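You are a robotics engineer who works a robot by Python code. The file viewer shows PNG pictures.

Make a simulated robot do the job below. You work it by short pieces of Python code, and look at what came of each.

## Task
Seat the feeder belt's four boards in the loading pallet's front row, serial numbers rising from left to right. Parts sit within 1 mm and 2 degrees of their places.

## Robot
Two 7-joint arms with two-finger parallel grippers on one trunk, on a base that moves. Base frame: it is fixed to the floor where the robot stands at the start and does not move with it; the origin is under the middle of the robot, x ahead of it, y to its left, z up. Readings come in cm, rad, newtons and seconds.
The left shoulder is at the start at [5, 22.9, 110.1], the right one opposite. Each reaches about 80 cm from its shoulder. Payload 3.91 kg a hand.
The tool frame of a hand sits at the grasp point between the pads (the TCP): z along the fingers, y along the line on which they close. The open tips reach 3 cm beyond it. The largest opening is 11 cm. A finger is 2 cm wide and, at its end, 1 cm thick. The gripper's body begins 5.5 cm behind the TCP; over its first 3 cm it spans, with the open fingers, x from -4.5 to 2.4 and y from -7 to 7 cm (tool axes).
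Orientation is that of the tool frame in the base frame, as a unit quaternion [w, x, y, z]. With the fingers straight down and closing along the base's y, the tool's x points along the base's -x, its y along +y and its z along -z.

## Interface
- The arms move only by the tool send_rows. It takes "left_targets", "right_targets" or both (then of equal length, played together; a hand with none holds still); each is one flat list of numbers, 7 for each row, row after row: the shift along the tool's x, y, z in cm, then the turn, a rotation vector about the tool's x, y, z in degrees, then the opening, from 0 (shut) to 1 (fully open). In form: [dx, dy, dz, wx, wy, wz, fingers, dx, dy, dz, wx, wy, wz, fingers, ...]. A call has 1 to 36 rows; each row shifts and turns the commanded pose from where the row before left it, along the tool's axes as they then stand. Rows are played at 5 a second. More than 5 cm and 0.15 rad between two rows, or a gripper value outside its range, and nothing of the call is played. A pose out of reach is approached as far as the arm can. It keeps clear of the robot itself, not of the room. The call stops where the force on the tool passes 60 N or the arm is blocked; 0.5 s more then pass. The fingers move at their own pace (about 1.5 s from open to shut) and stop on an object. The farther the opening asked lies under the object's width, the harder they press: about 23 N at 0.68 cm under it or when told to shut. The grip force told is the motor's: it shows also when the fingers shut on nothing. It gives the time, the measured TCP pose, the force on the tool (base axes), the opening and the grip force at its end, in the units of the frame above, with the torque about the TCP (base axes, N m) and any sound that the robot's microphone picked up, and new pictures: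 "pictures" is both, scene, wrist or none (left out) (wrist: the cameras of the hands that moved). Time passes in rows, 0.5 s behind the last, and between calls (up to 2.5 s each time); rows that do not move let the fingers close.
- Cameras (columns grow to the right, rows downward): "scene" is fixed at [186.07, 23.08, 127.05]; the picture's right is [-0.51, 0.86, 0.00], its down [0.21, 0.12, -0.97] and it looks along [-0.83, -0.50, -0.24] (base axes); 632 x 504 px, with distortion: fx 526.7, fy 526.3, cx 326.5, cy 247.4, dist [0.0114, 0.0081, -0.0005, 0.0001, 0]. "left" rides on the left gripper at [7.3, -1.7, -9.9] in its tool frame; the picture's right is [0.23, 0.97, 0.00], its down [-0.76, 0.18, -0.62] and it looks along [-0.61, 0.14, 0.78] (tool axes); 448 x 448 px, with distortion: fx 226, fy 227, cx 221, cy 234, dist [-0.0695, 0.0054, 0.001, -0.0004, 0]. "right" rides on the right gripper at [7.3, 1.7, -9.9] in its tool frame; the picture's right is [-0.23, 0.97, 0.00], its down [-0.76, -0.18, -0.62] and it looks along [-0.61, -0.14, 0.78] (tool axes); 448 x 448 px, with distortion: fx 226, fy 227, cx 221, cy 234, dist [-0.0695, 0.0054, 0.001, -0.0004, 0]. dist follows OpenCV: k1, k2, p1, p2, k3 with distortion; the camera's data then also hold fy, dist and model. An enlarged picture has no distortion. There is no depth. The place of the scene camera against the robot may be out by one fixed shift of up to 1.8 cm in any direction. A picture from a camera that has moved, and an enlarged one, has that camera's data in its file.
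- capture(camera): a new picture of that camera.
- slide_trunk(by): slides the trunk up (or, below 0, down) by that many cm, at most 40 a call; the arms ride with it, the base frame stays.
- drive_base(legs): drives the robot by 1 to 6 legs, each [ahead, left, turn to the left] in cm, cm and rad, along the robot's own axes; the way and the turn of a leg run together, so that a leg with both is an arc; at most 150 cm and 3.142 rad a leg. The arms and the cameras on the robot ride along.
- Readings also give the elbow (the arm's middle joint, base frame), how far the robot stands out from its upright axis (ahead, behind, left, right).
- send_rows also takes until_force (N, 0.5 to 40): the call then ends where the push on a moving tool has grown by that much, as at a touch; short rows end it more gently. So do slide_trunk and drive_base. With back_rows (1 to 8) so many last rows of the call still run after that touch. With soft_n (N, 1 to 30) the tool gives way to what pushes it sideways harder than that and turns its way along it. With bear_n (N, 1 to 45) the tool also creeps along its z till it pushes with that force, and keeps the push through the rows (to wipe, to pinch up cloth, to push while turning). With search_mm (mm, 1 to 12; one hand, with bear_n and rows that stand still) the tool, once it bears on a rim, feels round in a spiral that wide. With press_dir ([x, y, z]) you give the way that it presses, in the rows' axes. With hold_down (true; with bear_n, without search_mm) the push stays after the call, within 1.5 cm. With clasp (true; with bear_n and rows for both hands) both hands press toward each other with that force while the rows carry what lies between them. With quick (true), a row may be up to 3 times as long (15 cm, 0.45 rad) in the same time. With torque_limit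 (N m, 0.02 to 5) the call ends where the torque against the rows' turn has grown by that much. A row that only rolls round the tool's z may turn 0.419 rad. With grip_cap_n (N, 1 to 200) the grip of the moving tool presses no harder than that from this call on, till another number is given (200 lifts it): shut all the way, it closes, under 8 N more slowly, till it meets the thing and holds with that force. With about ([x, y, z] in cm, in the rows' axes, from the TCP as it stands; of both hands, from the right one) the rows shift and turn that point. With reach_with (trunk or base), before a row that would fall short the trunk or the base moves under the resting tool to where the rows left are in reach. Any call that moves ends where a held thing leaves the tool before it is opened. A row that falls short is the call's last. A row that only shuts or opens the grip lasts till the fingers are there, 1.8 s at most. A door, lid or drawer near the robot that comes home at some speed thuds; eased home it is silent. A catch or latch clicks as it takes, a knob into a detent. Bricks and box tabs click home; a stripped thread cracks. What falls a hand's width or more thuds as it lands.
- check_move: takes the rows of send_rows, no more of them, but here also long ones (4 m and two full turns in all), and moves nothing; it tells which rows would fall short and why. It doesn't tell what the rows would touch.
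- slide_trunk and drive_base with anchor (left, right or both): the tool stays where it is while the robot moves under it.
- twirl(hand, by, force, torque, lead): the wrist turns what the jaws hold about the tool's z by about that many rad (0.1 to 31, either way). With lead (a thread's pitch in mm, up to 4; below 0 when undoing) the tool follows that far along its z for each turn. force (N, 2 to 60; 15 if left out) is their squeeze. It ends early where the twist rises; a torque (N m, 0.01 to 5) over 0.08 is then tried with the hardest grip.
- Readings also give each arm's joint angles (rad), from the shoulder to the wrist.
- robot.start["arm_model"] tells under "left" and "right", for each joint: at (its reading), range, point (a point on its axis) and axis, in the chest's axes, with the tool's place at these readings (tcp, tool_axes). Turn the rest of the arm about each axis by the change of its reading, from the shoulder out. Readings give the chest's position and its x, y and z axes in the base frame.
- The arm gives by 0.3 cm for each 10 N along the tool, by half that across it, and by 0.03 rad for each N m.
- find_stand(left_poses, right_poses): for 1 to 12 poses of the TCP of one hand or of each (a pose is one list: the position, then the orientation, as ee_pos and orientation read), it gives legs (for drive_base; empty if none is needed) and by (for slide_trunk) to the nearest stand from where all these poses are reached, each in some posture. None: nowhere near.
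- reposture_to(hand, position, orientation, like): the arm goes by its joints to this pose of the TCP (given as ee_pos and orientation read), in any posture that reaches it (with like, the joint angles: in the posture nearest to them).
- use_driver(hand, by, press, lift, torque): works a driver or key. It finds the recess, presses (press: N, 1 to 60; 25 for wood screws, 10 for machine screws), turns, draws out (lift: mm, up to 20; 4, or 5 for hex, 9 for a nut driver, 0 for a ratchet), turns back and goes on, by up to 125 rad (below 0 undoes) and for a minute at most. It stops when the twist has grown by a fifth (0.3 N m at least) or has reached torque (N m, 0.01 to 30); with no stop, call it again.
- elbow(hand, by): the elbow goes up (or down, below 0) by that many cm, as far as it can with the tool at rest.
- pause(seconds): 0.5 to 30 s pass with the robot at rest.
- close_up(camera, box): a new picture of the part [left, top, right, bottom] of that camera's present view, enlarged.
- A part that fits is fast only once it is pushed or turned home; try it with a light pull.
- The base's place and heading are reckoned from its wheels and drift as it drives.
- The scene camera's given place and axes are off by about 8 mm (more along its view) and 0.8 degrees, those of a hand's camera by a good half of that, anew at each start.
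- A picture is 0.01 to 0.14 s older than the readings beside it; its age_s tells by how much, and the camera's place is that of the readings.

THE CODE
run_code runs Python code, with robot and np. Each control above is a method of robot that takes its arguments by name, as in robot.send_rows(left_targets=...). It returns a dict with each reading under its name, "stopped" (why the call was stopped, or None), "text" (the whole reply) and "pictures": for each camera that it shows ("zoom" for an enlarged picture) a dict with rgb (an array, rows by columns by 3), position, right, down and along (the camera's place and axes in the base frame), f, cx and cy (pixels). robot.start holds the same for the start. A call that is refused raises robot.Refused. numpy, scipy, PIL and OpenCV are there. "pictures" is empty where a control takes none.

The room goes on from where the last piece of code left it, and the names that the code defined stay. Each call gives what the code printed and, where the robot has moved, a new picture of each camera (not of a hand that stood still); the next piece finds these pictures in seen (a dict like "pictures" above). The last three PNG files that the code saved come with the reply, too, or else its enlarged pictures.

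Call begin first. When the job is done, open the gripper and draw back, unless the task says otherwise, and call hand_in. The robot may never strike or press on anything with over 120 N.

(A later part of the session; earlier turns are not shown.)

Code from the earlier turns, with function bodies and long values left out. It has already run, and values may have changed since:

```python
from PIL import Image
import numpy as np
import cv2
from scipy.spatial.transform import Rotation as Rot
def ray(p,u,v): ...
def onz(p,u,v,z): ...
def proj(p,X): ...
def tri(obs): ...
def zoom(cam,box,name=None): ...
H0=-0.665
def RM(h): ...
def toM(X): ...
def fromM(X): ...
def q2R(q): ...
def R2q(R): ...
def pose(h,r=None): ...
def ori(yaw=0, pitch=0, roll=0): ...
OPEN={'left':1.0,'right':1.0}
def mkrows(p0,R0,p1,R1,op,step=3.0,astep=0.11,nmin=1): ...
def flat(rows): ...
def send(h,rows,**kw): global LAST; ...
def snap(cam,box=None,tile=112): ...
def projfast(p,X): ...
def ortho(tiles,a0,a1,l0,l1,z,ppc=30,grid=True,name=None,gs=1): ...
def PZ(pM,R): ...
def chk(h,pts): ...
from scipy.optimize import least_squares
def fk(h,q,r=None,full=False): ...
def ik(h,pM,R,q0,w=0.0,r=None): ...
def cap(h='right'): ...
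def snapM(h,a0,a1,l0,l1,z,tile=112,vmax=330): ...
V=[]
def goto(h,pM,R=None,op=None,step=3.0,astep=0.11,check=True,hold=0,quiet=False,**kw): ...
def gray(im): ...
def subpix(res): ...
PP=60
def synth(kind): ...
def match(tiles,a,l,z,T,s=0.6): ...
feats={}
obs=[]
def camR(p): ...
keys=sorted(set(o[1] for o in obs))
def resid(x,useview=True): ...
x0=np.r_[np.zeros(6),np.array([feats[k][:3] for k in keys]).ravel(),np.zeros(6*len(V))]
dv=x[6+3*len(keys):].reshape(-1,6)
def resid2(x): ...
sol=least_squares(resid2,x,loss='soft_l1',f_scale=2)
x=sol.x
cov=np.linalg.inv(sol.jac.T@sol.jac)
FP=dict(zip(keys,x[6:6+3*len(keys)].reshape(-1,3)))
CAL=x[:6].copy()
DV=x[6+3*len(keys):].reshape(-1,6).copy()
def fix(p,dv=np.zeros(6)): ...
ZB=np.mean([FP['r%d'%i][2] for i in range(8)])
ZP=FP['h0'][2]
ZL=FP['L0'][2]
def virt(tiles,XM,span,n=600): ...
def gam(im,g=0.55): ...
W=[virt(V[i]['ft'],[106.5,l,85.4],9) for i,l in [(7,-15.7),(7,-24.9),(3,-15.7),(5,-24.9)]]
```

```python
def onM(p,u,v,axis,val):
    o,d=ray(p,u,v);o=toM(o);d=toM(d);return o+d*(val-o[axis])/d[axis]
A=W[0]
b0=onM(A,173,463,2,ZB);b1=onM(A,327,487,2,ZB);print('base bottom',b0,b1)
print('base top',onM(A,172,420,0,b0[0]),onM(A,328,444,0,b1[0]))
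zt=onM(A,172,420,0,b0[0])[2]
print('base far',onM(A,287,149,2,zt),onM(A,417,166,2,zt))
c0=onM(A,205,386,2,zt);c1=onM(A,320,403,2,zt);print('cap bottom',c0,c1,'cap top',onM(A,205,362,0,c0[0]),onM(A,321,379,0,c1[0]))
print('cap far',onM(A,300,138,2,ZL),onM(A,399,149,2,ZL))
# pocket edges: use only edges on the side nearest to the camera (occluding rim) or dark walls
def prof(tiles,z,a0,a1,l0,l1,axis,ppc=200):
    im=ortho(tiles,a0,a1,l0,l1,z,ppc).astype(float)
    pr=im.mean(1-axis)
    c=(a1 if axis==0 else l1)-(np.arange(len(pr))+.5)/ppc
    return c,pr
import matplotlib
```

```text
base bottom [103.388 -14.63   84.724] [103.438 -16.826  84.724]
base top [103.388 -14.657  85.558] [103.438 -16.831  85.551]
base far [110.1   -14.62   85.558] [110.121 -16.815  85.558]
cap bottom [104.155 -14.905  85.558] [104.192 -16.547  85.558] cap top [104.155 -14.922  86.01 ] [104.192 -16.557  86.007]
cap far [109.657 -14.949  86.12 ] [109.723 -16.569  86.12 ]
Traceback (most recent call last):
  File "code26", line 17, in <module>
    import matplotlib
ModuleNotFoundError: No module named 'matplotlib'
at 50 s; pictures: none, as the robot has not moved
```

```python
from scipy.ndimage import gaussian_filter1d
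def edge(tiles,z,axis,c0,span,inward,s=0.3,ppc=200):
    """rim edge: first strong step met when walking from the pallet top into the pocket"""
    if axis==0: c,pr=prof(tiles,z,c0-s,c0+s,span[0],span[1],0,ppc)
    else: c,pr=prof(tiles,z,span[0],span[1],c0-s,c0+s,1,ppc)
    if pr.max(1).min()<0.5: return np.nan
    if inward>0: c=c[::-1];pr=pr[::-1]
    g=np.linalg.norm(gaussian_filter1d(pr,1.5,axis=0,order=1),axis=1)
    if g.max()<1.5: return np.nan
    th=max(1.5,0.3*g.max())
    for i in range(2,len(g)-2):
        if g[i]>th and g[i]>=g[max(0,i-5):i+6].max():
            d=0.5*(g[i-1]-g[i+1])/(g[i-1]-2*g[i]+g[i+1]);return c[i]+d*(c[1]-c[0])
    return np.nan
def pocket(tiles,k,da=0,z=None,dl=0):
    z=ZP if z is None else z; o=-9.22*k+dl
    e=dict(far=edge(tiles,z,0,97.58+da,(-21.5+o,-19.5+o),-1),near=edge(tiles,z,0,86.86+da,(-21.0+o,-19.9+o),1),
      tfar=edge(tiles,z,0,95.78+da,(-16.6+o,-15+o),-1),tnear=edge(tiles,z,0,88.27+da,(-16.6+o,-15+o),1),
      R1=edge(tiles,z,1,-22.1+o,(87.4+da,90+da),1),R2=edge(tiles,z,1,-22.1+o,(95+da,97+da),1),
      L1=edge(tiles,z,1,-17+o,(87.2+da,88.1+da),-1),L2=edge(tiles,z,1,-17+o,(96+da,97.2+da),-1),
      TL=edge(tiles,z,1,-14.38+o,(89+da,95+da),-1))
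    return e
for k in (0,1):
    E=np.array([list(pocket(v['ft'],k).values()) for v in V]);print('front',k,list(pocket(V[0]['ft'],k).keys()));print(E);print('med',np.nanmedian(E,0))
for k in (0,1):
    E=np.array([list(pocket(v['ft'],k,14.87).values()) for v in V]);print('back',k);print('med',np.nanmedian(E,0))
for k in (2,3): print(k,np.array(list(pocket(V[0]['ft'],k).values())))
```

```text
front 0 ['far', 'near', 'tfar', 'tnear', 'R1', 'R2', 'L1', 'L2', 'TL']
[[ 97.584  86.854  95.787  88.291 -22.09  -22.097 -16.972 -16.977 -14.375]
 [ 97.582     nan  95.784     nan -22.066 -22.072     nan -16.977 -14.374]
 [ 97.591  86.861  95.799  88.273 -22.09  -22.101 -16.979 -16.992 -14.38 ]
 [ 97.596  86.87   95.799  88.282 -22.09  -22.103 -16.979 -16.994 -14.38 ]
 [ 97.597  86.859  95.797     nan -22.08  -22.091     nan -16.995 -14.37 ]
 [ 97.593  86.85   95.792  88.262 -22.076 -22.087 -16.979 -16.985 -14.357]
 [ 97.605  86.868  95.806  88.285 -22.065 -22.106 -16.964 -16.97  -14.372]
 [ 97.58      nan  95.776     nan -22.063 -22.1       nan -16.987 -14.376]
 [ 97.598     nan  95.793     nan     nan -22.092     nan -17.014     nan]
 [ 97.574  86.852  95.772  88.256 -22.074 -22.112 -16.982 -16.986 -14.38 ]]
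med [ 97.592  86.859  95.792  88.277 -22.076 -22.099 -16.979 -16.987 -14.375]
front 1 ['far', 'near', 'tfar', 'tnear', 'R1', 'R2', 'L1', 'L2', 'TL']
[[ 97.571  86.839  95.774  88.244 -31.296 -31.305 -26.181 -26.19  -23.576]
 [ 97.575  86.842  95.777  88.25  -31.306 -31.309 -26.19  -26.193 -23.58 ]
 [ 97.578     nan  95.75   88.258     nan -31.306     nan -26.186 -23.568]
 [ 97.576     nan  95.782  88.262     nan -31.307 -26.173 -26.213 -23.581]
 [ 97.58   86.836  95.766  88.253 -31.293 -31.304 -26.174 -26.188 -23.57 ]
 [ 97.575  86.843  95.779  88.253 -31.293 -31.303 -26.17  -26.187 -23.57 ]
 [ 97.588  86.842  95.794  88.262 -31.287 -31.302 -26.17  -26.183 -23.566]
 [ 97.576     nan  95.773  88.253 -31.311 -31.311 -26.192 -26.194 -23.583]
 [ 97.585     nan  95.783     nan     nan -31.302     nan -26.189 -23.576]
 [ 97.572  86.846  95.768  88.25  -31.308 -31.31  -26.192 -26.191 -23.585]]
med [ 97.576  86.842  95.775  88.253 -31.296 -31.305 -26.177 -26.189 -23.576]
back 0
med [112.434 101.709 110.654 103.118 -22.106 -22.113 -16.989 -17.    -14.384]
back 1
med [112.428 101.7   110.631 103.112 -31.315 -31.326 -26.214 -26.214 -23.601]
2 [ 97.566  86.824  95.766  88.229 -40.522 -40.531 -35.4   -35.41  -32.794]
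3 [ 97.556  86.93   95.754  88.251 -49.753 -49.766 -44.63  -44.643 -42.022]
at 50 s; pictures: none, as the robot has not moved
```

```python
RB=np.array([[4.644,1.809,0],[-4.610,1.807,0],[-2.900,-1.908,0],[4.135,-1.908,0]])
YAWP=-0.09
POCK=[np.array([92.225-0.015*k,-19.535-9.215*k,ZB]) for k in range(4)]
goto('right',[96,-18,112],ori(),op=0.36)
goto('right',[112,2,112],ori(),hold=3)
def look(a0,a1,l0,l1,z,tile=112):
    v=snapM('right',a0,a1,l0,l1,z,tile);v['ft']=[fix(p) for p in v['tiles']];return v
B1=[look(108,126,-6,10,100.3)]
_=ortho(B1[0]['ft'],106,128,-8,12,100.3,40,name='a.png')
```

```text
right at [ 95.861 -18.093 112.24 ] err [-0.139 -0.093  0.24 ] ang [-0.071  0.146 -0.327] F [ 0.072 -0.579 -0.6  ] w 3.96 elb [ 77.838 -39.076 120.27 ]
right at [112.308   2.225 112.19 ] err [0.308 0.225 0.19 ] ang [-0.071  0.146 -0.327] F [-0.617  0.787  0.   ] w 3.96 elb [ 93.284 -19.377 123.08 ]
at 55 s; pictures: scene, right, a.png
```

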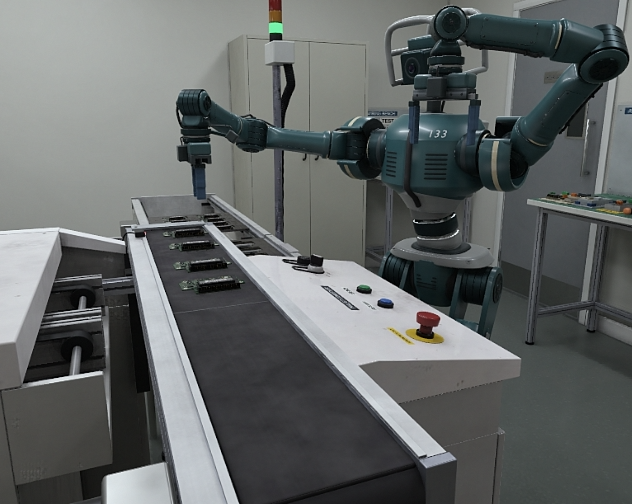

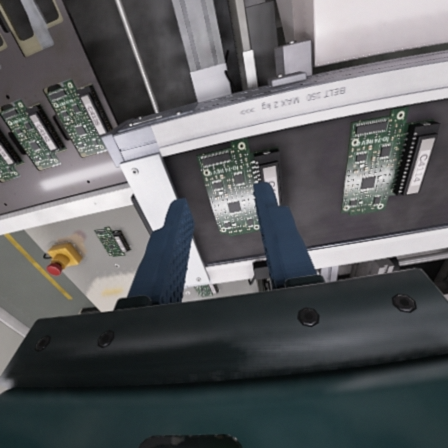

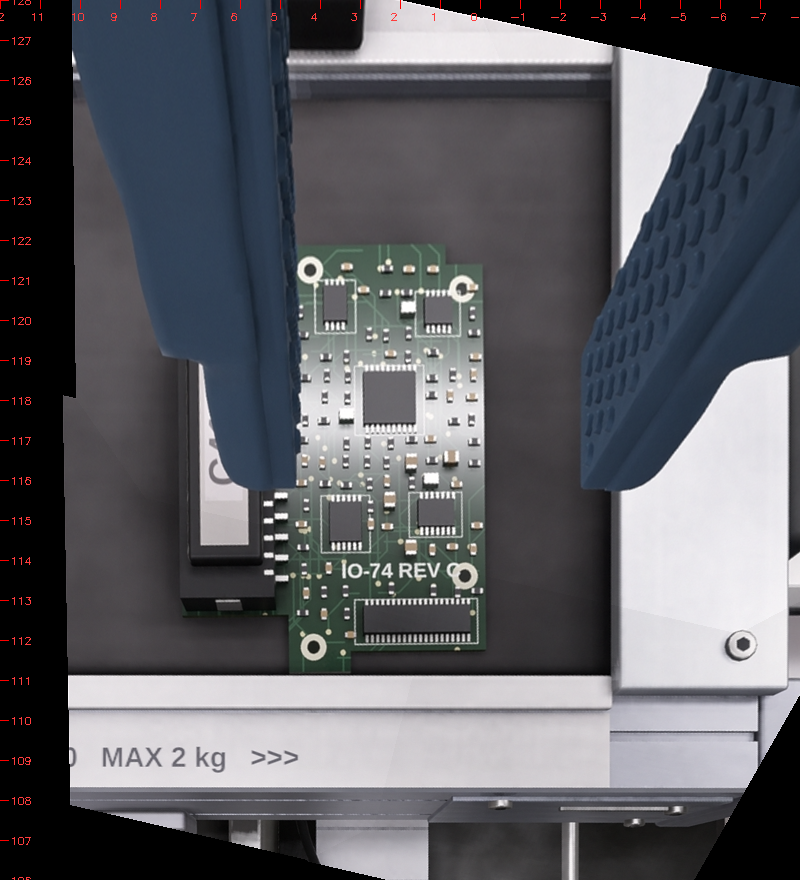

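```python
def planeimg(tiles,O,Rb,x0,x1,y0,y1,ppc):
    """picture of a plane with origin O and axes Rb (both machine frame); up=+x, left=+y"""
    H=int(round((x1-x0)*ppc));Wd=int(round((y1-y0)*ppc))
    A=x1-(np.arange(H)+.5)/ppc; L=y1-(np.arange(Wd)+.5)/ppc
    G=(O+A[:,None,None]*Rb[:,0]+L[None,:,None]*Rb[:,1])@RM(H0).T
    out=np.zeros((H,Wd,3),np.uint8);best=np.zeros((H,Wd))
    for p in tiles:
        u,v,zz=projfast(p,G);h,w=p['rgb'].shape[:2]
        s=np.minimum(np.minimum(u,w-1-u),np.minimum(v,h-1-v))*(zz>0)
        if s.max()<=0: continue
        im=cv2.remap(p['rgb'],u.astype(np.float32),v.astype(np.float32),cv2.INTER_CUBIC)
        m=s>best; out[m]=im[m]; best[m]=s[m]
    return out
RING=synth('ring')
def matchB(tiles,O,Rb,pt,T,s):
    h,w=T.shape; n=int(s*PP);ha=(h/2+n)/PP;hl=(w/2+n)/PP
    C=O+Rb@pt
    im=planeimg(tiles,C,Rb,-ha,ha,-hl,hl,PP)
    x,y,m=subpix(cv2.matchTemplate(gray(im),T,cv2.TM_CCOEFF_NORMED))
    if (im[int(y):int(y)+h,int(x):int(x)+w].max(2)==0).mean()>0.3: m=0
    return C+Rb@np.array([(n-y)/PP,(n-x)/PP,0]),m
def eul(e): return Rot.from_euler('xyz',e,degrees=True).as_matrix()
def fitboard(views,O,yaw,s=0.8,tiltsd=0.05,zsd=None,e0=(0,0),verbose=True,th=0.72):
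    x=np.r_[O,e0,yaw].astype(float);z0=O[2]
    for it in range(3):
        ob=[];ms=[]
        for v in views:
            for pt in RB:
                X,m=matchB(v['ft'],x[:3],eul(x[3:]),pt,RING,s if it==0 else 0.25);ms.append(round(m,2))
                if m>th:
                    o=toM(v['ft'][0]['position']);d=X-o;ob.append((pt,o,d/np.linalg.norm(d)))
        def f(x):
            R=eul(x[3:]);r=[np.cross(x[:3]+R@pt-o,d)/0.01 for pt,o,d in ob]
            return np.r_[np.ravel(r),(x[3:5]-e0)/tiltsd,(x[2]-z0)/(zsd or 10)]
        so=least_squares(f,x);x=so.x
    if verbose: print('board',x[:3],'rpy',x[3:],'m',ms,'rms',round(float(np.sqrt(np.mean(so.fun[:-3]**2))*0.01),4))
    return x
b=fitboard(B1,np.array([116.5,2.4,100.3]),0.5)
b=fitboard(B1,b[:3],b[5],tiltsd=5)
# finger tips in the tool frame
Wf=[virt(B1[0]['ft'],toM(B1[0]['pose'][0])+np.array([-0.5,dy,-2.5]),4,500) for dy in (2.4,-2.4)]
Image.fromarray(gam(np.hstack([w['rgb'] for w in Wf]))).save('a.png')
```

```text
board [116.321   2.388 100.697] rpy [-0.006  0.005  0.529] m [0.9, 0.9, 0.8, 0.86] rms 0.0026
board [116.311   2.391 100.72 ] rpy [-0.221  0.151  0.505] m [0.9, 0.91, 0.8, 0.87] rms 0.0002
at 55 s; pictures: a.png
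```

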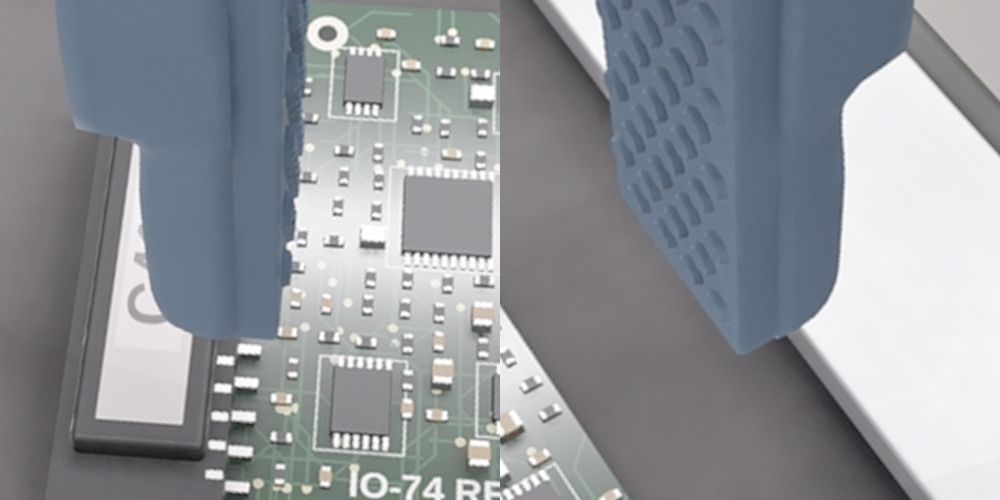

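```python
pt,Rt=B1[0]['pose']
def intool(p,u,v,axis,val):
    o,d=ray(p,u,v);o=Rt.T@(o-pt);d=Rt.T@d;return o+d*(val-o[axis])/d[axis]
for y in (-1.98,-2.05): print('R tip near',intool(Wf[1],239,353,1,y),'far',intool(Wf[1],120,190,1,y))
print('z=3',intool(Wf[1],239,353,2,3),intool(Wf[1],120,190,2,3),intool(Wf[0],278,338,2,3))
GB=np.array([-0.1,3.82,0])
def gpt(b): return b[:3]+eul(b[3:])@GB
g=gpt(b);print(g)
goto('right',[g[0],g[1],107.5],ori(b[5]),hold=3)
B1.append(look(109,124,-2,9,100.7))
b2=fitboard(B1[1:],b[:3],b[5])
b=fitboard(B1,b[:3],b[5])
```

```text
R tip near [ 0.985 -1.98   3.036] far [-0.945 -1.98   3.046]
R tip near [ 0.869 -2.05   3.262] far [-1.097 -2.05   3.272]
z=3 [ 1.003 -1.969  3.   ] [-0.914 -1.966  3.   ] [1.022 2.124 3.   ]
[116.177   6.21  100.705]
right at [116.124   6.158 107.23 ] err [-0.053 -0.052 -0.27 ] ang [-0.18   0.182  0.401] F [-1.247  0.293  0.5  ] w 3.96 elb [ 94.461 -14.299 121.9  ]
board [116.259   2.51  100.871] rpy [-0.001  0.     0.476] m [0.91, 0.9, 0.78, 0] rms 0.0005
board [116.318   2.419 100.708] rpy [-0.005 -0.063  0.476] m [0.9, 0.91, 0.8, 0.86, 0.91, 0.89, 0.78, 0] rms 0.0255
at 56 s; pictures: scene, right, 228_zoom.png, 229_zoom.png, 230_zoom.png
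```

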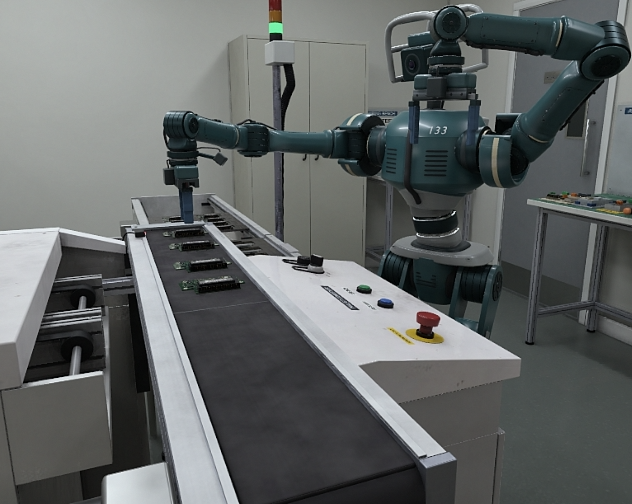

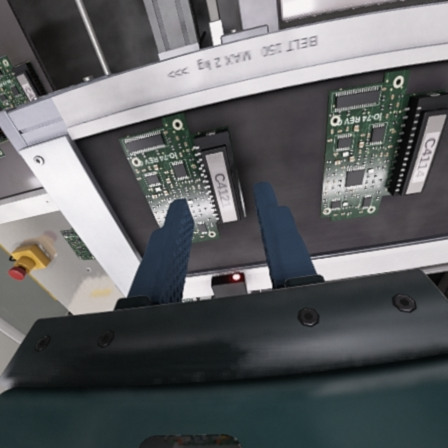

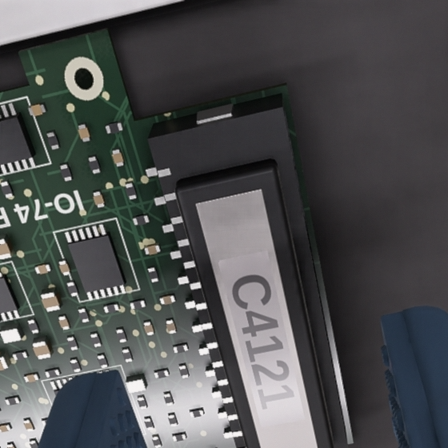

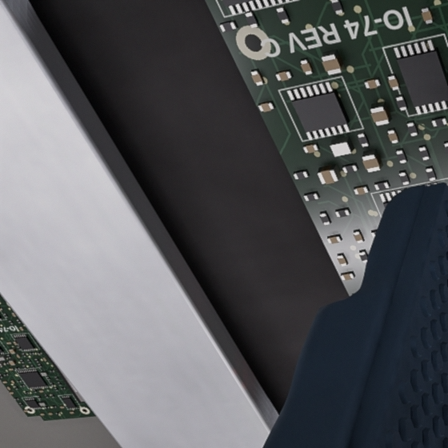

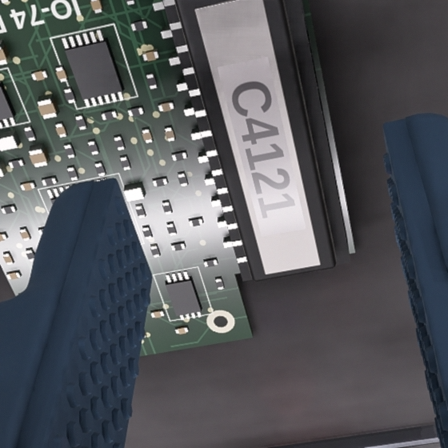

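```python
g=gpt(b2)
goto('right',[g[0],g[1],g[2]+3.35+1.0],ori(b2[5]),op=0.31,step=1,hold=2,until_force=5)
v=look(110,122,-1,8,100.8);b3=fitboard([v],b2[:3],b2[5],s=0.4)
g=gpt(b3);print('grip pt rel TCP',g-toM(pose('right')[0]))
goto('right',[g[0],g[1],g[2]+3.35],ori(b3[5]),step=0.4,hold=2,until_force=4)
v=look(110,122,-1,8,100.8);b4=fitboard([v],b3[:3],b3[5],s=0.4)
g=gpt(b4);print('grip pt rel TCP',g-toM(pose('right')[0]))
Image.fromarray(gam(virt(v['ft'],g+np.array([-1,-1,0.5]),10,800)['rgb'],0.7)).save('a.png')
```

```text
right at [116.136   6.37  105.24 ] err [0.009 0.041 0.019] ang [ 0.035 -0.254  0.43 ] F [-0.528  0.349 -0.6  ] w 3.39 elb [ 94.213 -14.404 120.88 ]
board [116.376   2.474 100.856] rpy [-0.     0.     0.431] m [0.91, 0.89, 0.7, 0.31] rms 0.0
grip pt rel TCP [ 0.112 -0.077 -4.384]
right at [115.963   6.298 104.19 ] err [-0.284  0.006 -0.016] ang [-0.003 -0.362 -0.033] F [-0.63  -0.494  0.4  ] w 3.39 elb [ 94.244 -14.507 119.95 ]
board [116.359   2.426 100.834] rpy [-0.     0.     0.507] m [0.92, 0.89, 0.61, 0] rms 0.0
grip pt rel TCP [ 0.262 -0.053 -3.356]
at 59 s; pictures: scene, right, a.png
```

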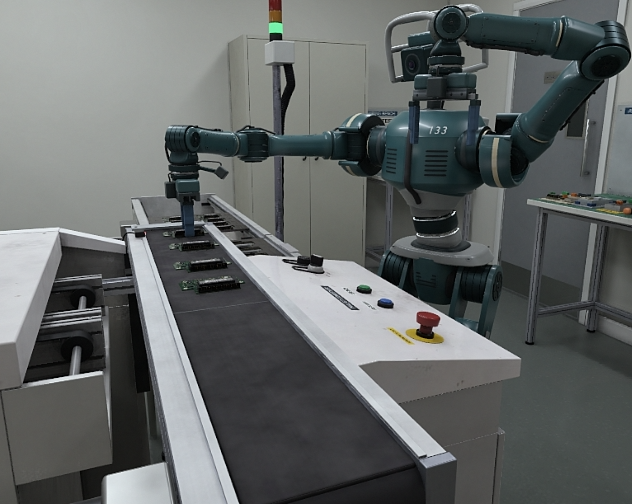

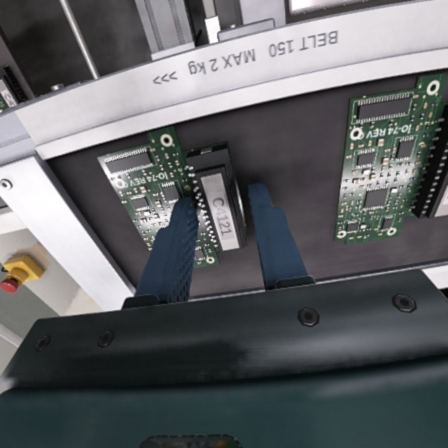

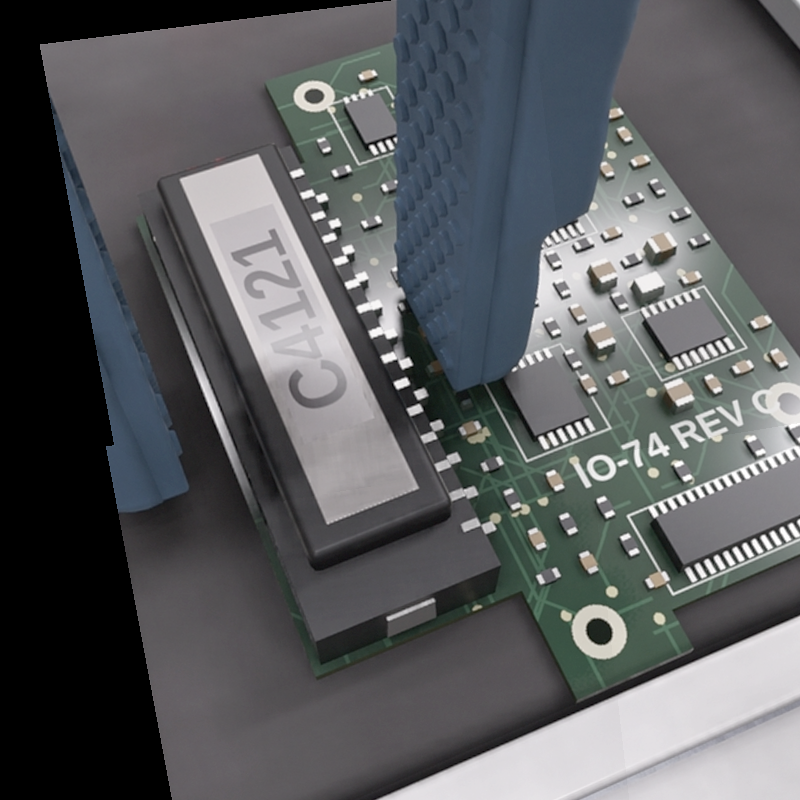

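```python
OPEN['right']=0.0
r=send('right',[[0,0,0,0,0,0,0.0]]*5,grip_cap_n=15)
print(r['right_width'],r['right_gripper_force'],toM(r['right_ft_force']),r['right_torque'])
v=look(110,122,-1,9,100.8);b5=fitboard([v],b4[:3],b4[5],s=0.4,th=0.68)
Image.fromarray(gam(virt(v['ft'],g+np.array([-1,-1,0.5]),10,800)['rgb'],0.7)).save('a.png')
```

```text
2.03 13.5 [-0.034 -0.281  3.1  ] [-0.01, -0.03, 0.0]
board [116.248   2.489 100.809] rpy [-0.     0.     0.094] m [0.93, 0.9, 0.62, 0] rms 0.0
at 60 s; pictures: scene, right, a.png
```

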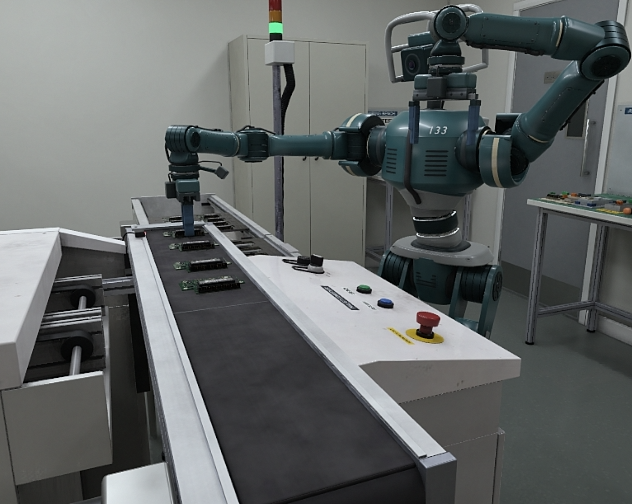

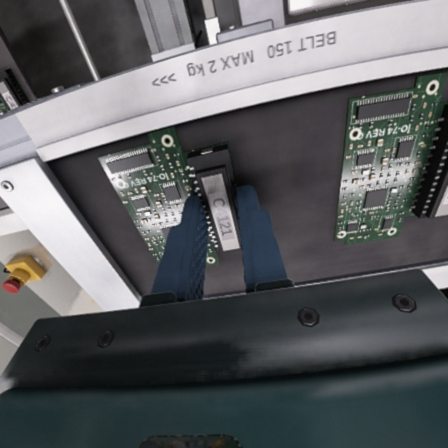

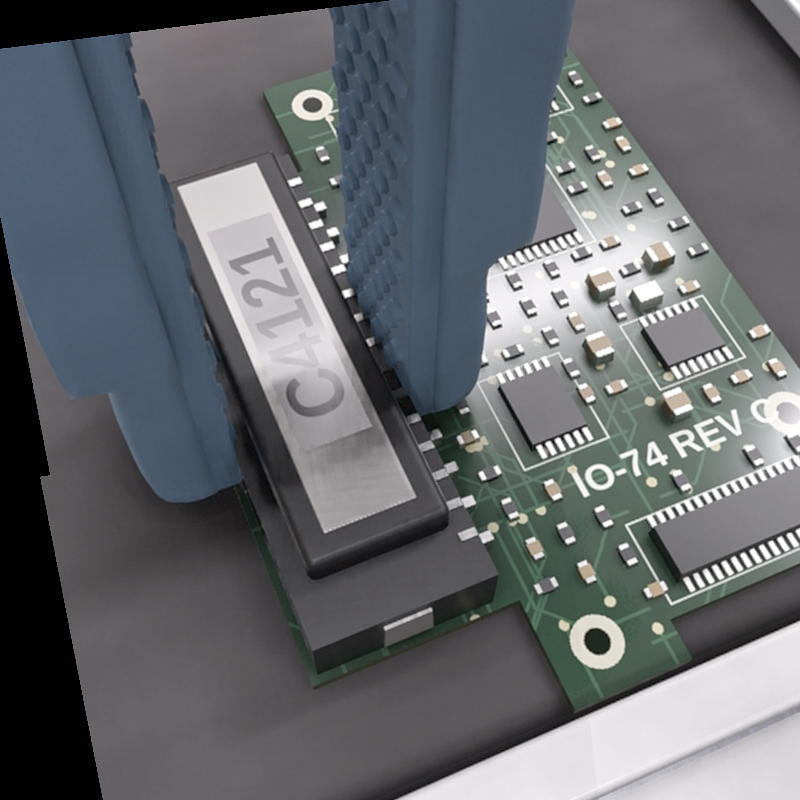

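```python
rows=[[0,0,-0.3,0,0,0,0]]*2+[[0,0,-0.8,0,0,0,0]]*2+[[0,0,-1.5,0,0,0,0]]*3+[[0]*7]*3
r=send('right',rows)
print(r['text'])
```

```text
time_s: 62.5
left_ee_pos: [80.52, -11.41, 125.73]
left_orientation: [-0.002, 0.064, 0.998, -0.001]
left_ft_force: [0.2, -0.4, 0.4]
left_mean force: [0.02, 0.5, -0.19]
left_torque: [-0.01, 0.01, 0.02]
left_width: 11.02
left_gripper_force: 0.0
left_joint angles: [2.595, 0.737, -2.047, 1.824, -0.815, 1.674, -2.182]
left_elbow: [65.53, 14.46, 140.22]
right_ee_pos: [95.43, -66.73, 110.64]
right_orientation: [0.001, 0.326, 0.945, 0.0]
right_ft_force: [-0.3, -0.5, -0.1]
right_mean force: [-0.23, -0.25, -0.3]
right_torque: [-0.02, -0.05, -0.04]
right_width: 2.03
right_gripper_force: 13.3
right_joint angles: [1.696, 0.641, -1.463, 0.92, 1.539, -1.775, 0.803]
right_elbow: [66.23, -68.71, 123.49]
right joints allow a turn about the tool's z of: [2.094, -3.665]
trunk travel left (down, up): [-42.1, 8.2]
robot x, y, heading: [40.91, -25.1, -0.149]
stands out: [64.5, 29.5, 49.5, 45.9]
chest position: [41.14, -25.04, 120.17]
chest axes: [[0.9896, -0.144, 0.0], [0.144, 0.9896, 0.0001], [0.0, -0.0001, 1.0]]
at 63 s; pictures: scene, right
```

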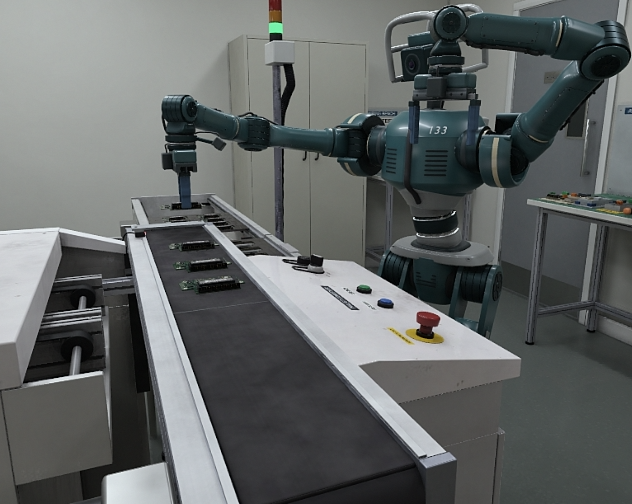

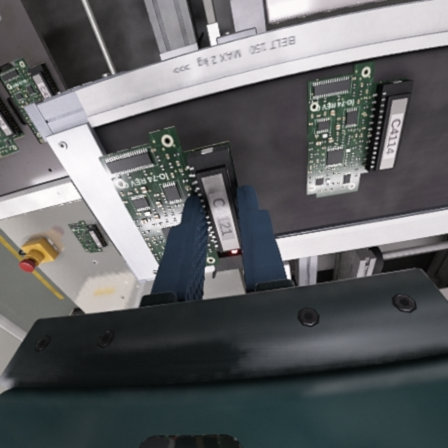

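```python
goto('right',[100,-16,110.5],ori(),step=2)
goto('right',[92,-33,100],ori(),step=2)
goto('right',[92,-34.15,91],ori(),step=1.5,hold=3,until_force=6)
```

```text
right at [ 99.535 -16.166 110.95 ] err [-0.465 -0.166  0.45 ] ang [-0.037 -0.108  0.036] F [-0.404  0.191 -1.   ] w 2.03 elb [ 80.753 -37.527 120.61 ]
right at [ 92.14  -32.893  99.71 ] err [ 0.14   0.107 -0.29 ] ang [ 0.     0.    -0.073] F [ 0.074  1.202 -0.4  ] w 2.03 elb [ 63.51  -42.585 119.38 ]
right at [ 92.067 -34.501  91.18 ] err [ 0.067 -0.351  0.18 ] ang [ 0.108 -0.037 -0.073] F [1.051 0.443 0.2  ] w 2.03 elb [ 64.526 -42.551 119.32 ]
at 73 s; pictures: scene, right
```

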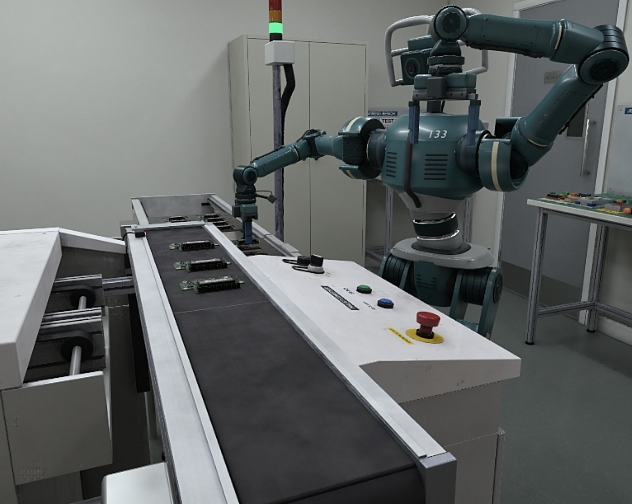

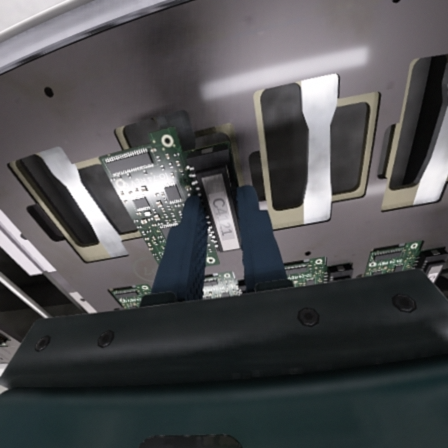

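```python
RP=eul([0,0,YAWP])
SEG=[] # (axis, value, from, to, inward)
for a,b_ in [(-2.1,-1.3),(-1.2,-0.4),(0.6,1.4),(1.4,2.1)]: SEG+= [(0,5.367,a,b_,-1),(0,-5.367,a,b_,1)]
for a,b_ in [(2.9,3.8),(3.8,4.7)]: SEG+=[(0,3.561,a,b_,-1),(0,-3.955,a,b_,1)]
for a,b_ in [(-4.9,-4),(-4,-3),(-3,-2.1),(2.6,3.7),(3.7,4.8)]: SEG.append((1,-2.552,a,b_,1))
for a,b_ in [(-5,-4.2),(3.9,4.9)]: SEG.append((1,2.552,a,b_,-1))
for a,b_ in [(-3.5,-2.3),(-2,-0.8),(0,1.2),(1.9,3.1)]: SEG.append((1,5.16,a,b_,-1))
def edgeP(tiles,O,seg,s,ppc=200):
    ax,val,a,b_,inw=seg
    if ax==0: im=planeimg(tiles,O,RP,val-s,val+s,a,b_,ppc)
    else: im=planeimg(tiles,O,RP,a,b_,val-s,val+s,ppc)
    if (im.max(2)==0).mean()>0.1: return None
    pr=im.astype(float).mean(1-ax);c=val+s-(np.arange(len(pr))+.5)/ppc
    if inw>0: c=c[::-1];pr=pr[::-1]
    p0=pr[:4].mean(0)
    if not(p0[0]>35 and p0[0]>=p0[1]-1 and abs(p0[2]-p0[0])<0.15*p0[0]+3): return None  # must start on pallet top
    g=np.linalg.norm(gaussian_filter1d(pr,1.5,axis=0,order=1),axis=1)
    if g.max()<1.5: return None
    th=max(1.5,0.3*g.max())
    for i in range(2,len(g)-2):
        if g[i]>th and g[i]>=g[max(0,i-5):i+6].max():
            d=0.5*(g[i-1]-g[i+1])/(g[i-1]-2*g[i]+g[i+1]);e=c[i]+d*(c[1]-c[0])
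            return np.array([e,(a+b_)/2,0]) if ax==0 else np.array([(a+b_)/2,e,0])
    return None
def fitpallet(v,ks=range(4),verbose=True):
    dv=np.zeros(6);p0=fix(v['tiles'][0]);R0=camR(p0)
    for it,s in enumerate((0.35,0.15,0.1)):
        ft=[fix(p,dv) for p in v['tiles']];Rc=camR(ft[0]);oc=ft[0]['position'];ob=[]
        for k in ks:
            O=np.r_[POCK[k][:2],ZP]
            for seg in SEG:
                e=edgeP(ft,O,seg,s)
                if e is not None:
                    d=Rc.T@(fromM(O+RP@e)-oc);ob.append((O,seg,d/np.linalg.norm(d),k))
        def f(dv):
            p=fix(v['tiles'][0],dv);R=RM(H0).T@camR(p);o=toM(p['position']);r=[]
            for O,seg,d,k in ob:
                d=R@d;X=o+d*(ZP-o[2])/d[2];r.append(((RP.T@(X-O))[seg[0]]-seg[1])/0.008)
            return np.r_[r,dv[:3]/0.15,dv[3:]/0.004]
        so=least_squares(f,dv,loss='soft_l1' if it==0 else 'cauchy',f_scale=1.5);dv=so.x
    r=so.fun[:-6]*0.008;inl=np.abs(r)<0.025
    v['ft']=[fix(p,dv) for p in v['tiles']];v['dv']=dv
    # corrected tool pose
    Rn=camR(v['ft'][0]);dR=Rn@R0.T;pt,Rt=v['pose']
    v['tp']=(v['ft'][0]['position']+dR@(pt-p0['position']),dR@Rt)
    if verbose: print('pallet fit: n',len(ob),'inliers',[int(sum(1 for o,i in zip(ob,inl) if i and o[3]==k)) for k in ks],'rms %.4f'%np.sqrt(np.mean(r[inl]**2)),'dv',dv[:3],np.degrees(dv[3:]))
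    return v
# real templates of the board from a glare-free reference view
Oref=np.array([107.07,-19.552,ZB])
refim=planeimg(V[3]['ft'],Oref,RP,-5.5,5.5,-2.8,5.4,PP)
Image.fromarray(refim).save('b.png')
v=look(83,99,-50,-22,ZP);fitpallet(v)
tp=toM(v['tp'][0]);print('tcp',tp)
bb=fitboard([v],tp+np.array([0.35,-3.82,-3.36]),0,s=0.4,th=0.66)
_=ortho(v['ft'],82,100,-51,-21,ZP,35,name='a.png')
Image.fromarray(np.hstack([refim,planeimg(v['ft'],bb[:3],eul(bb[3:]),-5.5,5.5,-2.8,5.4,PP)])).save('b.png')
```

```text
pallet fit: n 62 inliers [7, 21, 9, 18] rms 0.0055 dv [-0.082 -0.099 -0.1  ] [ 0.09   0.03  -0.013]
tcp [ 91.899 -34.54   91.184]
board [ 92.368 -38.193  87.76 ] rpy [-0.     0.     0.076] m [0.93, 0.9, 0.42, 0.01] rms 0.0
at 73 s; pictures: a.png, b.png
```

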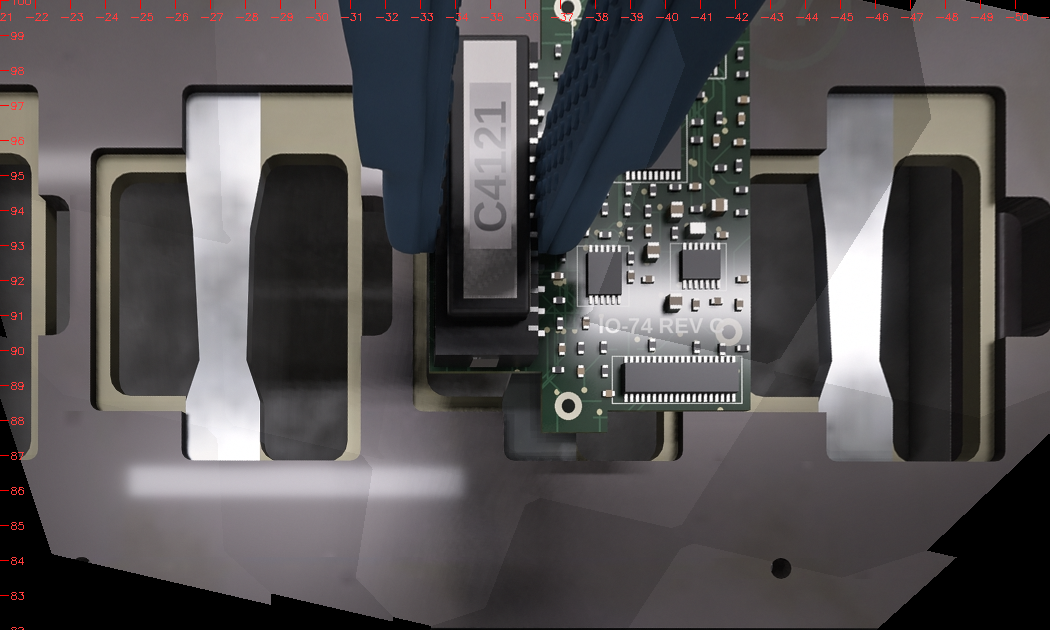

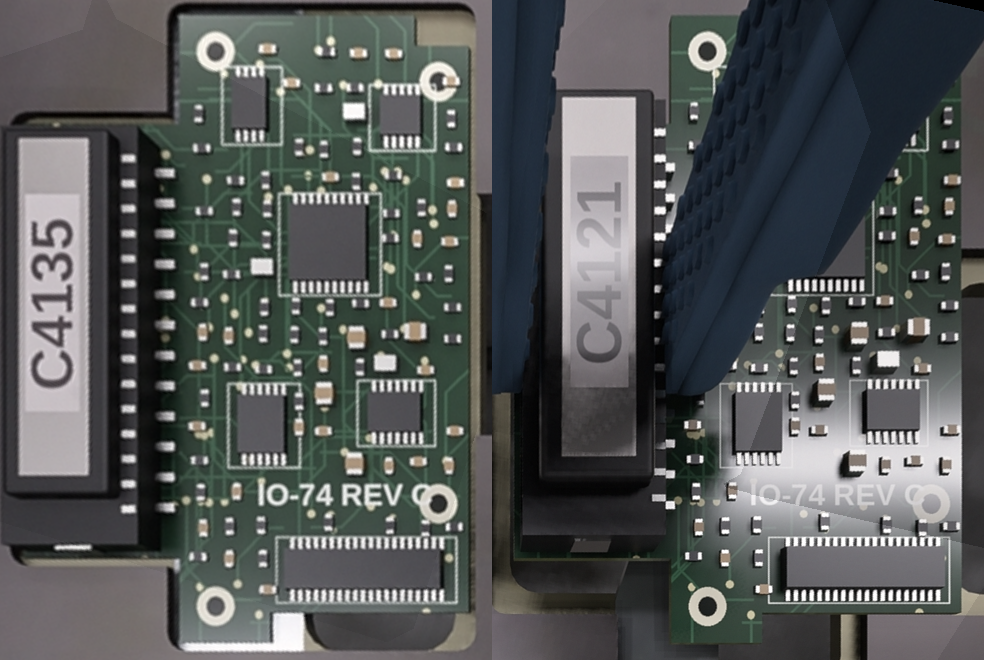

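```python
def hp(im):
    g=np.log(gray(im)+12);return cv2.GaussianBlur(g,(0,0),0.9)-cv2.GaussianBlur(g,(0,0),4)
bref=fitboard([V[3]],Oref,YAWP,s=0.3,tiltsd=1)
refim=planeimg(V[3]['ft'],bref[:3],eul(bref[3:]),-5.5,5.5,-2.8,5.4,PP);refh=hp(refim)
TF=[]
for px,py,w,h in [(437,503,20,20),(295,494,38,13),(385,494,30,13),(452,597,12,12),(280,600,9,10),(431,146,10,10),(366,443,12,8),(232,462,10,10),(215,50,21,21),(215,606,21,21),(437,80,20,20)]:
    TF.append((np.array([5.5-py/PP,5.4-px/PP,0]),refh[py-h:py+h,px-w:px+w].copy()))
def matchH(tiles,O,Rb,pt,T,s):
    h,w=T.shape; n=int(s*PP);m_=10;ha=(h/2+n+m_)/PP;hl=(w/2+n+m_)/PP
    C=O+Rb@pt
    im=planeimg(tiles,C,Rb,-ha,ha,-hl,hl,PP)
    if (im.max(2)==0).mean()>0.2: return C,0
    x,y,m=subpix(cv2.matchTemplate(hp(im)[m_:-m_,m_:-m_].copy(),T,cv2.TM_CCOEFF_NORMED))
    return C+Rb@np.array([(n-y)/PP,(n-x)/PP,0]),m
def fit6(v,x,s=0.15,th=0.6,verbose=True):
    x=np.array(x,float);o=toM(v['ft'][0]['position'])
    for it in range(2):
        ob=[];ms=[]
        for pt,T in TF:
            X,m=matchH(v['ft'],x[:3],eul(x[3:]),pt,T,s if it==0 else 0.1);ms.append(round(m,2))
            if m>th: d=X-o;ob.append((pt,d/np.linalg.norm(d)))
        def f(x):
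            R=eul(x[3:]);return np.r_[np.ravel([np.cross(x[:3]+R@pt-o,d)/0.005 for pt,d in ob]),x[3:5]/2]
        so=least_squares(f,x,loss='soft_l1');x=so.x
    sd=np.sqrt(np.diag(np.linalg.inv(so.jac.T@so.jac)))
    if verbose: print('board6',x[:3],'rpy',x[3:],'n',len(ob),'rms %.4f'%(np.sqrt(np.mean(so.fun[:-2]**2))*0.005),'sd',sd)
    return x
b6=fit6(v,bb)
print('target',POCK[2])
for i in (1,8): fit6(V[i],np.r_[Oref,0,0,YAWP])
```

```text
board [107.073 -19.555  84.726] rpy [-0.116  0.13  -0.054] m [0.91, 0.92, 0.8, 0.86] rms 0.0004
board6 [ 92.344 -38.18   87.813] rpy [-0.144  0.33  -0.064] n 5 rms 0.0022 sd [0.012 0.011 0.026 0.162 0.195 0.072]
target [ 92.195 -37.965  84.724]
board6 [107.059 -19.556  84.744] rpy [-0.24   0.13  -0.052] n 10 rms 0.0034 sd [0.017 0.002 0.029 0.139 0.125 0.032]
board6 [107.063 -19.557  84.742] rpy [-0.213  0.16  -0.074] n 11 rms 0.0035 sd [0.01  0.002 0.02  0.149 0.122 0.03 ]
at 73 s; pictures: none, as the robot has not moved
```

```python
BIAS=np.array([-0.15,0.13,0]) # tilt that the fit gives for a seated board
def moveboard(v,b,tgt,yaw=YAWP,step=0.6,level=True,hold=2,**kw):
    pt,Rt=v['tp'];Rb=RM(H0)@eul(b[3:]);Ob=fromM(b[:3])
    e=np.array([BIAS[0],BIAS[1],yaw]);
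    if not level: e[:2]=b[3:5]
    dR=RM(H0)@eul(e)@Rb.T
    p1=fromM(tgt)+dR@(pt-Ob)
    rows=mkrows(pt,Rt,p1,dR@Rt,OPEN['right'],step)+[[0,0,0,0,0,0,OPEN['right']]]*hold
    r=send('right',rows,**kw)
    print('F',toM(r.get('right_mean force',r['right_ft_force'])),'w',r['right_width'],'tcp',toM(r['right_ee_pos']))
    return r
def inhand(v,b):
    pt,Rt=v['tp'];return Rt.T@(fromM(b[:3])-pt),Rt.T@RM(H0)@eul(b[3:])
def predict(v,ih):
    pt,Rt=v['tp'];return np.r_[toM(pt+Rt@ih[0]),Rot.from_matrix(RM(H0).T@Rt@ih[1]).as_euler('xyz',degrees=True)]
def measure(k,ih,s=0.15):
    l=POCK[k][1]
    v=look(85,99,max(-51,l-12),min(-13.5,l+15),ZP);fitpallet(v,ks=[j for j in range(4) if abs(j-k)<=1])
    b=fit6(v,predict(v,ih),s=s);print('  off target',b[:3]-POCK[k],'yaw',round(b[5]-YAWP,2),' inhand',inhand(v,b)[0])
    return v,b
IH=inhand(v,b6);print(IH[0])
moveboard(v,b6,POCK[2]+[0,0,0.65],until_force=4)
v,b6=measure(2,IH)
Image.fromarray(gam(virt(v['ft'],POCK[2]+np.array([-2,1,0.3]),11,900)['rgb'],0.7)).save('a.png')
```

```text
[-0.455 -3.648  3.361]
F [-0.264  0.11  -0.7  ] w 2.03 tcp [ 91.784 -34.011  88.64 ]
pallet fit: n 53 inliers [21, 12, 19] rms 0.0056 dv [-0.021  0.034  0.033] [ 0.046 -0.025  0.071]
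Traceback (most recent call last):
  File "code37", line 24, in <module>
    v,b6=measure(2,IH)
         ~~~~~~~^^^^^^
  File "code37", line 20, in measure
    b=fit6(v,predict(v,ih),s=s);print('  off target',b[:3]-POCK[k],'yaw',round(b[5]-YAWP,2),' inhand',inhand(v,b)[0])
  File "code36", line 26, in fit6
    sd=np.sqrt(np.diag(np.linalg.inv(so.jac.T@so.jac)))
                       ~~~~~~~~~~~~~^^^^^^^^^^^^^^^^^
numpy.linalg.LinAlgError: Singular matrix
at 74 s; pictures: scene, right, 293_zoom.png, 294_zoom.png, 295_zoom.png
```

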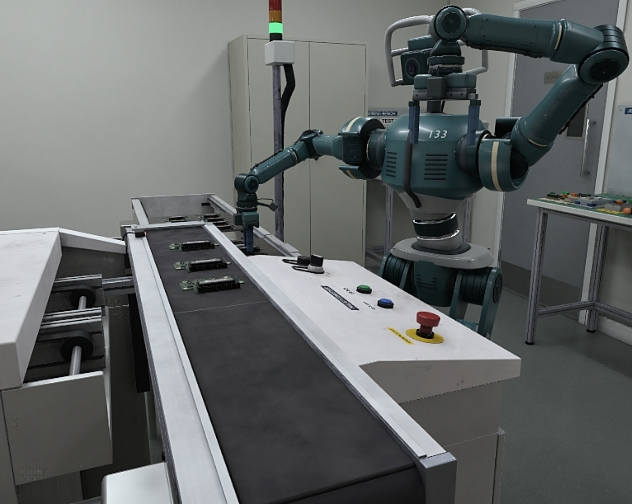

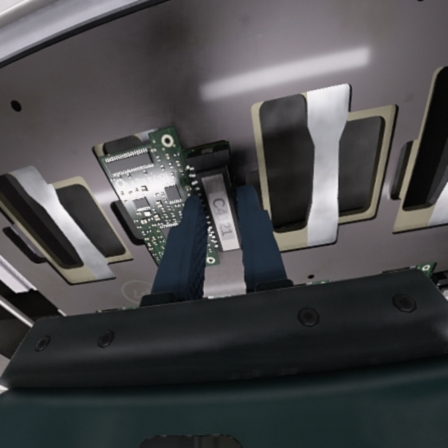

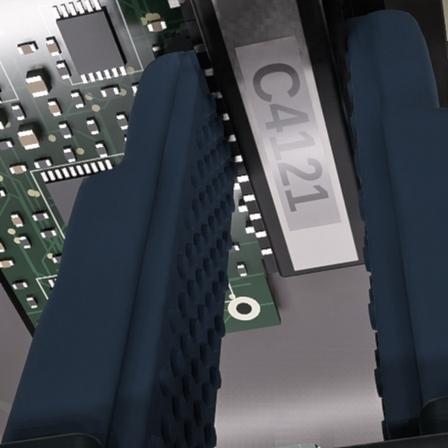

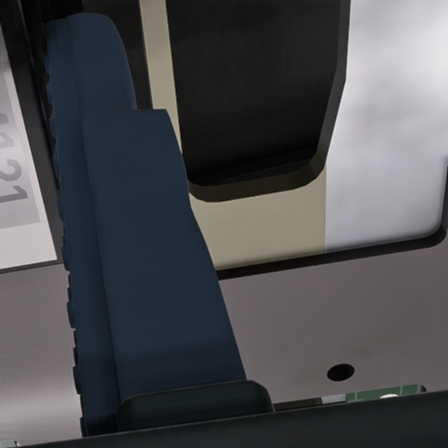

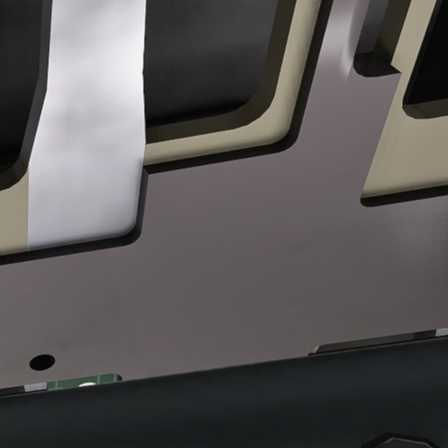

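```python
v_old=v
v=look(85,99,-50,-23,ZP);fitpallet(v,ks=[1,2,3])
pr=predict(v,IH);print(pr, toM(v['tp'][0]))
print([round(matchH(v['ft'],pr[:3],eul(pr[3:]),pt,T,0.15)[1],2) for pt,T in TF])
print([round(matchH(v_old['ft'],b6[:3],eul(b6[3:]),pt,T,0.15)[1],2) for pt,T in TF])
Image.fromarray(np.hstack([refim,planeimg(v['ft'],pr[:3],eul(pr[3:]),-5.5,5.5,-2.8,5.4,PP)])).save('b.png')
```

```text
pallet fit: n 53 inliers [21, 12, 19] rms 0.0056 dv [-0.021  0.033  0.032] [ 0.045 -0.025  0.071]
[ 92.265 -37.685  85.259  -0.144   0.283  -0.056] [ 91.817 -34.045  88.63 ]
[0.44, 0, 0, 0.48, 0.55, 0, 0.45, 0, 0, 0, 0]
[0.5, 0.8, 0.73, 0.54, 0.59, 0.59, 0, 0.4, 0.96, 0.98, 0.15]
at 74 s; pictures: b.png
```

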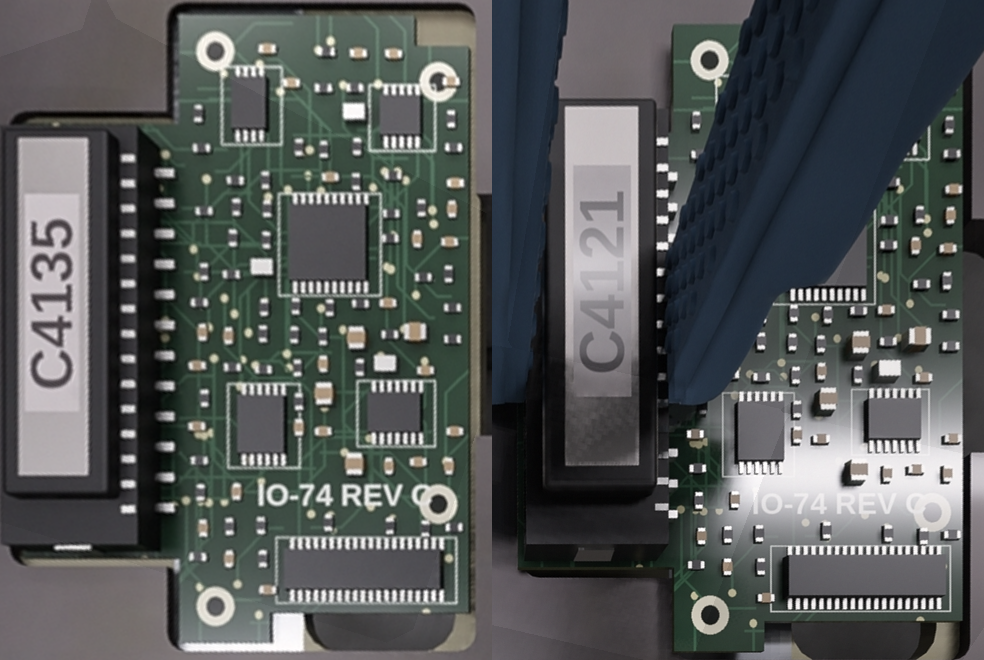

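```python
Ms=[(vv['pose'][1].T@(np.array(vv['tiles'][0]['position'])-vv['pose'][0]),vv['pose'][1].T@camR(vv['tiles'][0])) for vv in V+B1]
print(np.array([m[0] for m in Ms]))
MP=np.mean([m[0] for m in Ms],0);MR=Rot.from_matrix([m[1] for m in Ms]).mean().as_matrix();print(MP,MR)
MP=MP+MR@CAL[:3];MR=MR@Rot.from_rotvec(CAL[3:]).as_matrix()
def settp(v):
    Rt=camR(v['ft'][0])@MR.T;v['tp']=(v['ft'][0]['position']-Rt@MP,Rt);return v
def measure(k,ih,s=0.2):
    global v,b6
    l=POCK[k][1]
    v=look(85,99,max(-51,l-12),min(-13.5,l+15),ZP);fitpallet(v,ks=[j for j in range(4) if abs(j-k)<=1]);settp(v)
    b6=fit6(v,predict(v,ih),s=s,th=0.55);print('  off target',b6[:3]-POCK[k],'yaw',round(b6[5]-YAWP,2),' inhand',inhand(v,b6)[0])
settp(v_old);settp(v);IH=inhand(v_old,b6);print(IH[0],toM(v_old['tp'][0]),toM(v['tp'][0]))
b6=fit6(v,predict(v,IH),s=0.2,th=0.55);print('off',b6[:3]-POCK[2],inhand(v,b6)[0])
Image.fromarray(gam(virt(v['ft'],POCK[2]+np.array([-2,1,0.3]),11,900)['rgb'],0.7)).save('a.png')
```

```text
[[  7.382   1.875 -10.036]
 [  7.421   1.689  -9.955]
 [  7.302   1.808 -10.03 ]
 [  7.241   1.595  -9.83 ]
 [  7.543   1.701  -9.925]
 [  7.469   1.778 -10.131]
 [  7.206   1.783 -10.011]
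 [  7.235   1.67   -9.955]
 [  7.281   1.688  -9.814]
 [  7.333   1.727 -10.072]
 [  7.359   1.754  -9.785]
 [  7.431   1.815 -10.024]]
[ 7.35   1.74  -9.964] [[-0.227 -0.761 -0.608]
 [ 0.974 -0.178 -0.141]
 [-0.001 -0.624  0.782]]
[-0.273 -3.752  3.272] [ 92.078 -34.434  91.094] [ 91.852 -33.979  88.537]
board6 [ 92.119 -37.727  85.261] rpy [-0.156  0.312 -0.045] n 6 rms 0.0055 sd [0.012 0.01  0.026 0.165 0.202 0.069]
off [-0.076  0.238  0.537] [-0.272 -3.753  3.27 ]
at 74 s; pictures: a.png
```

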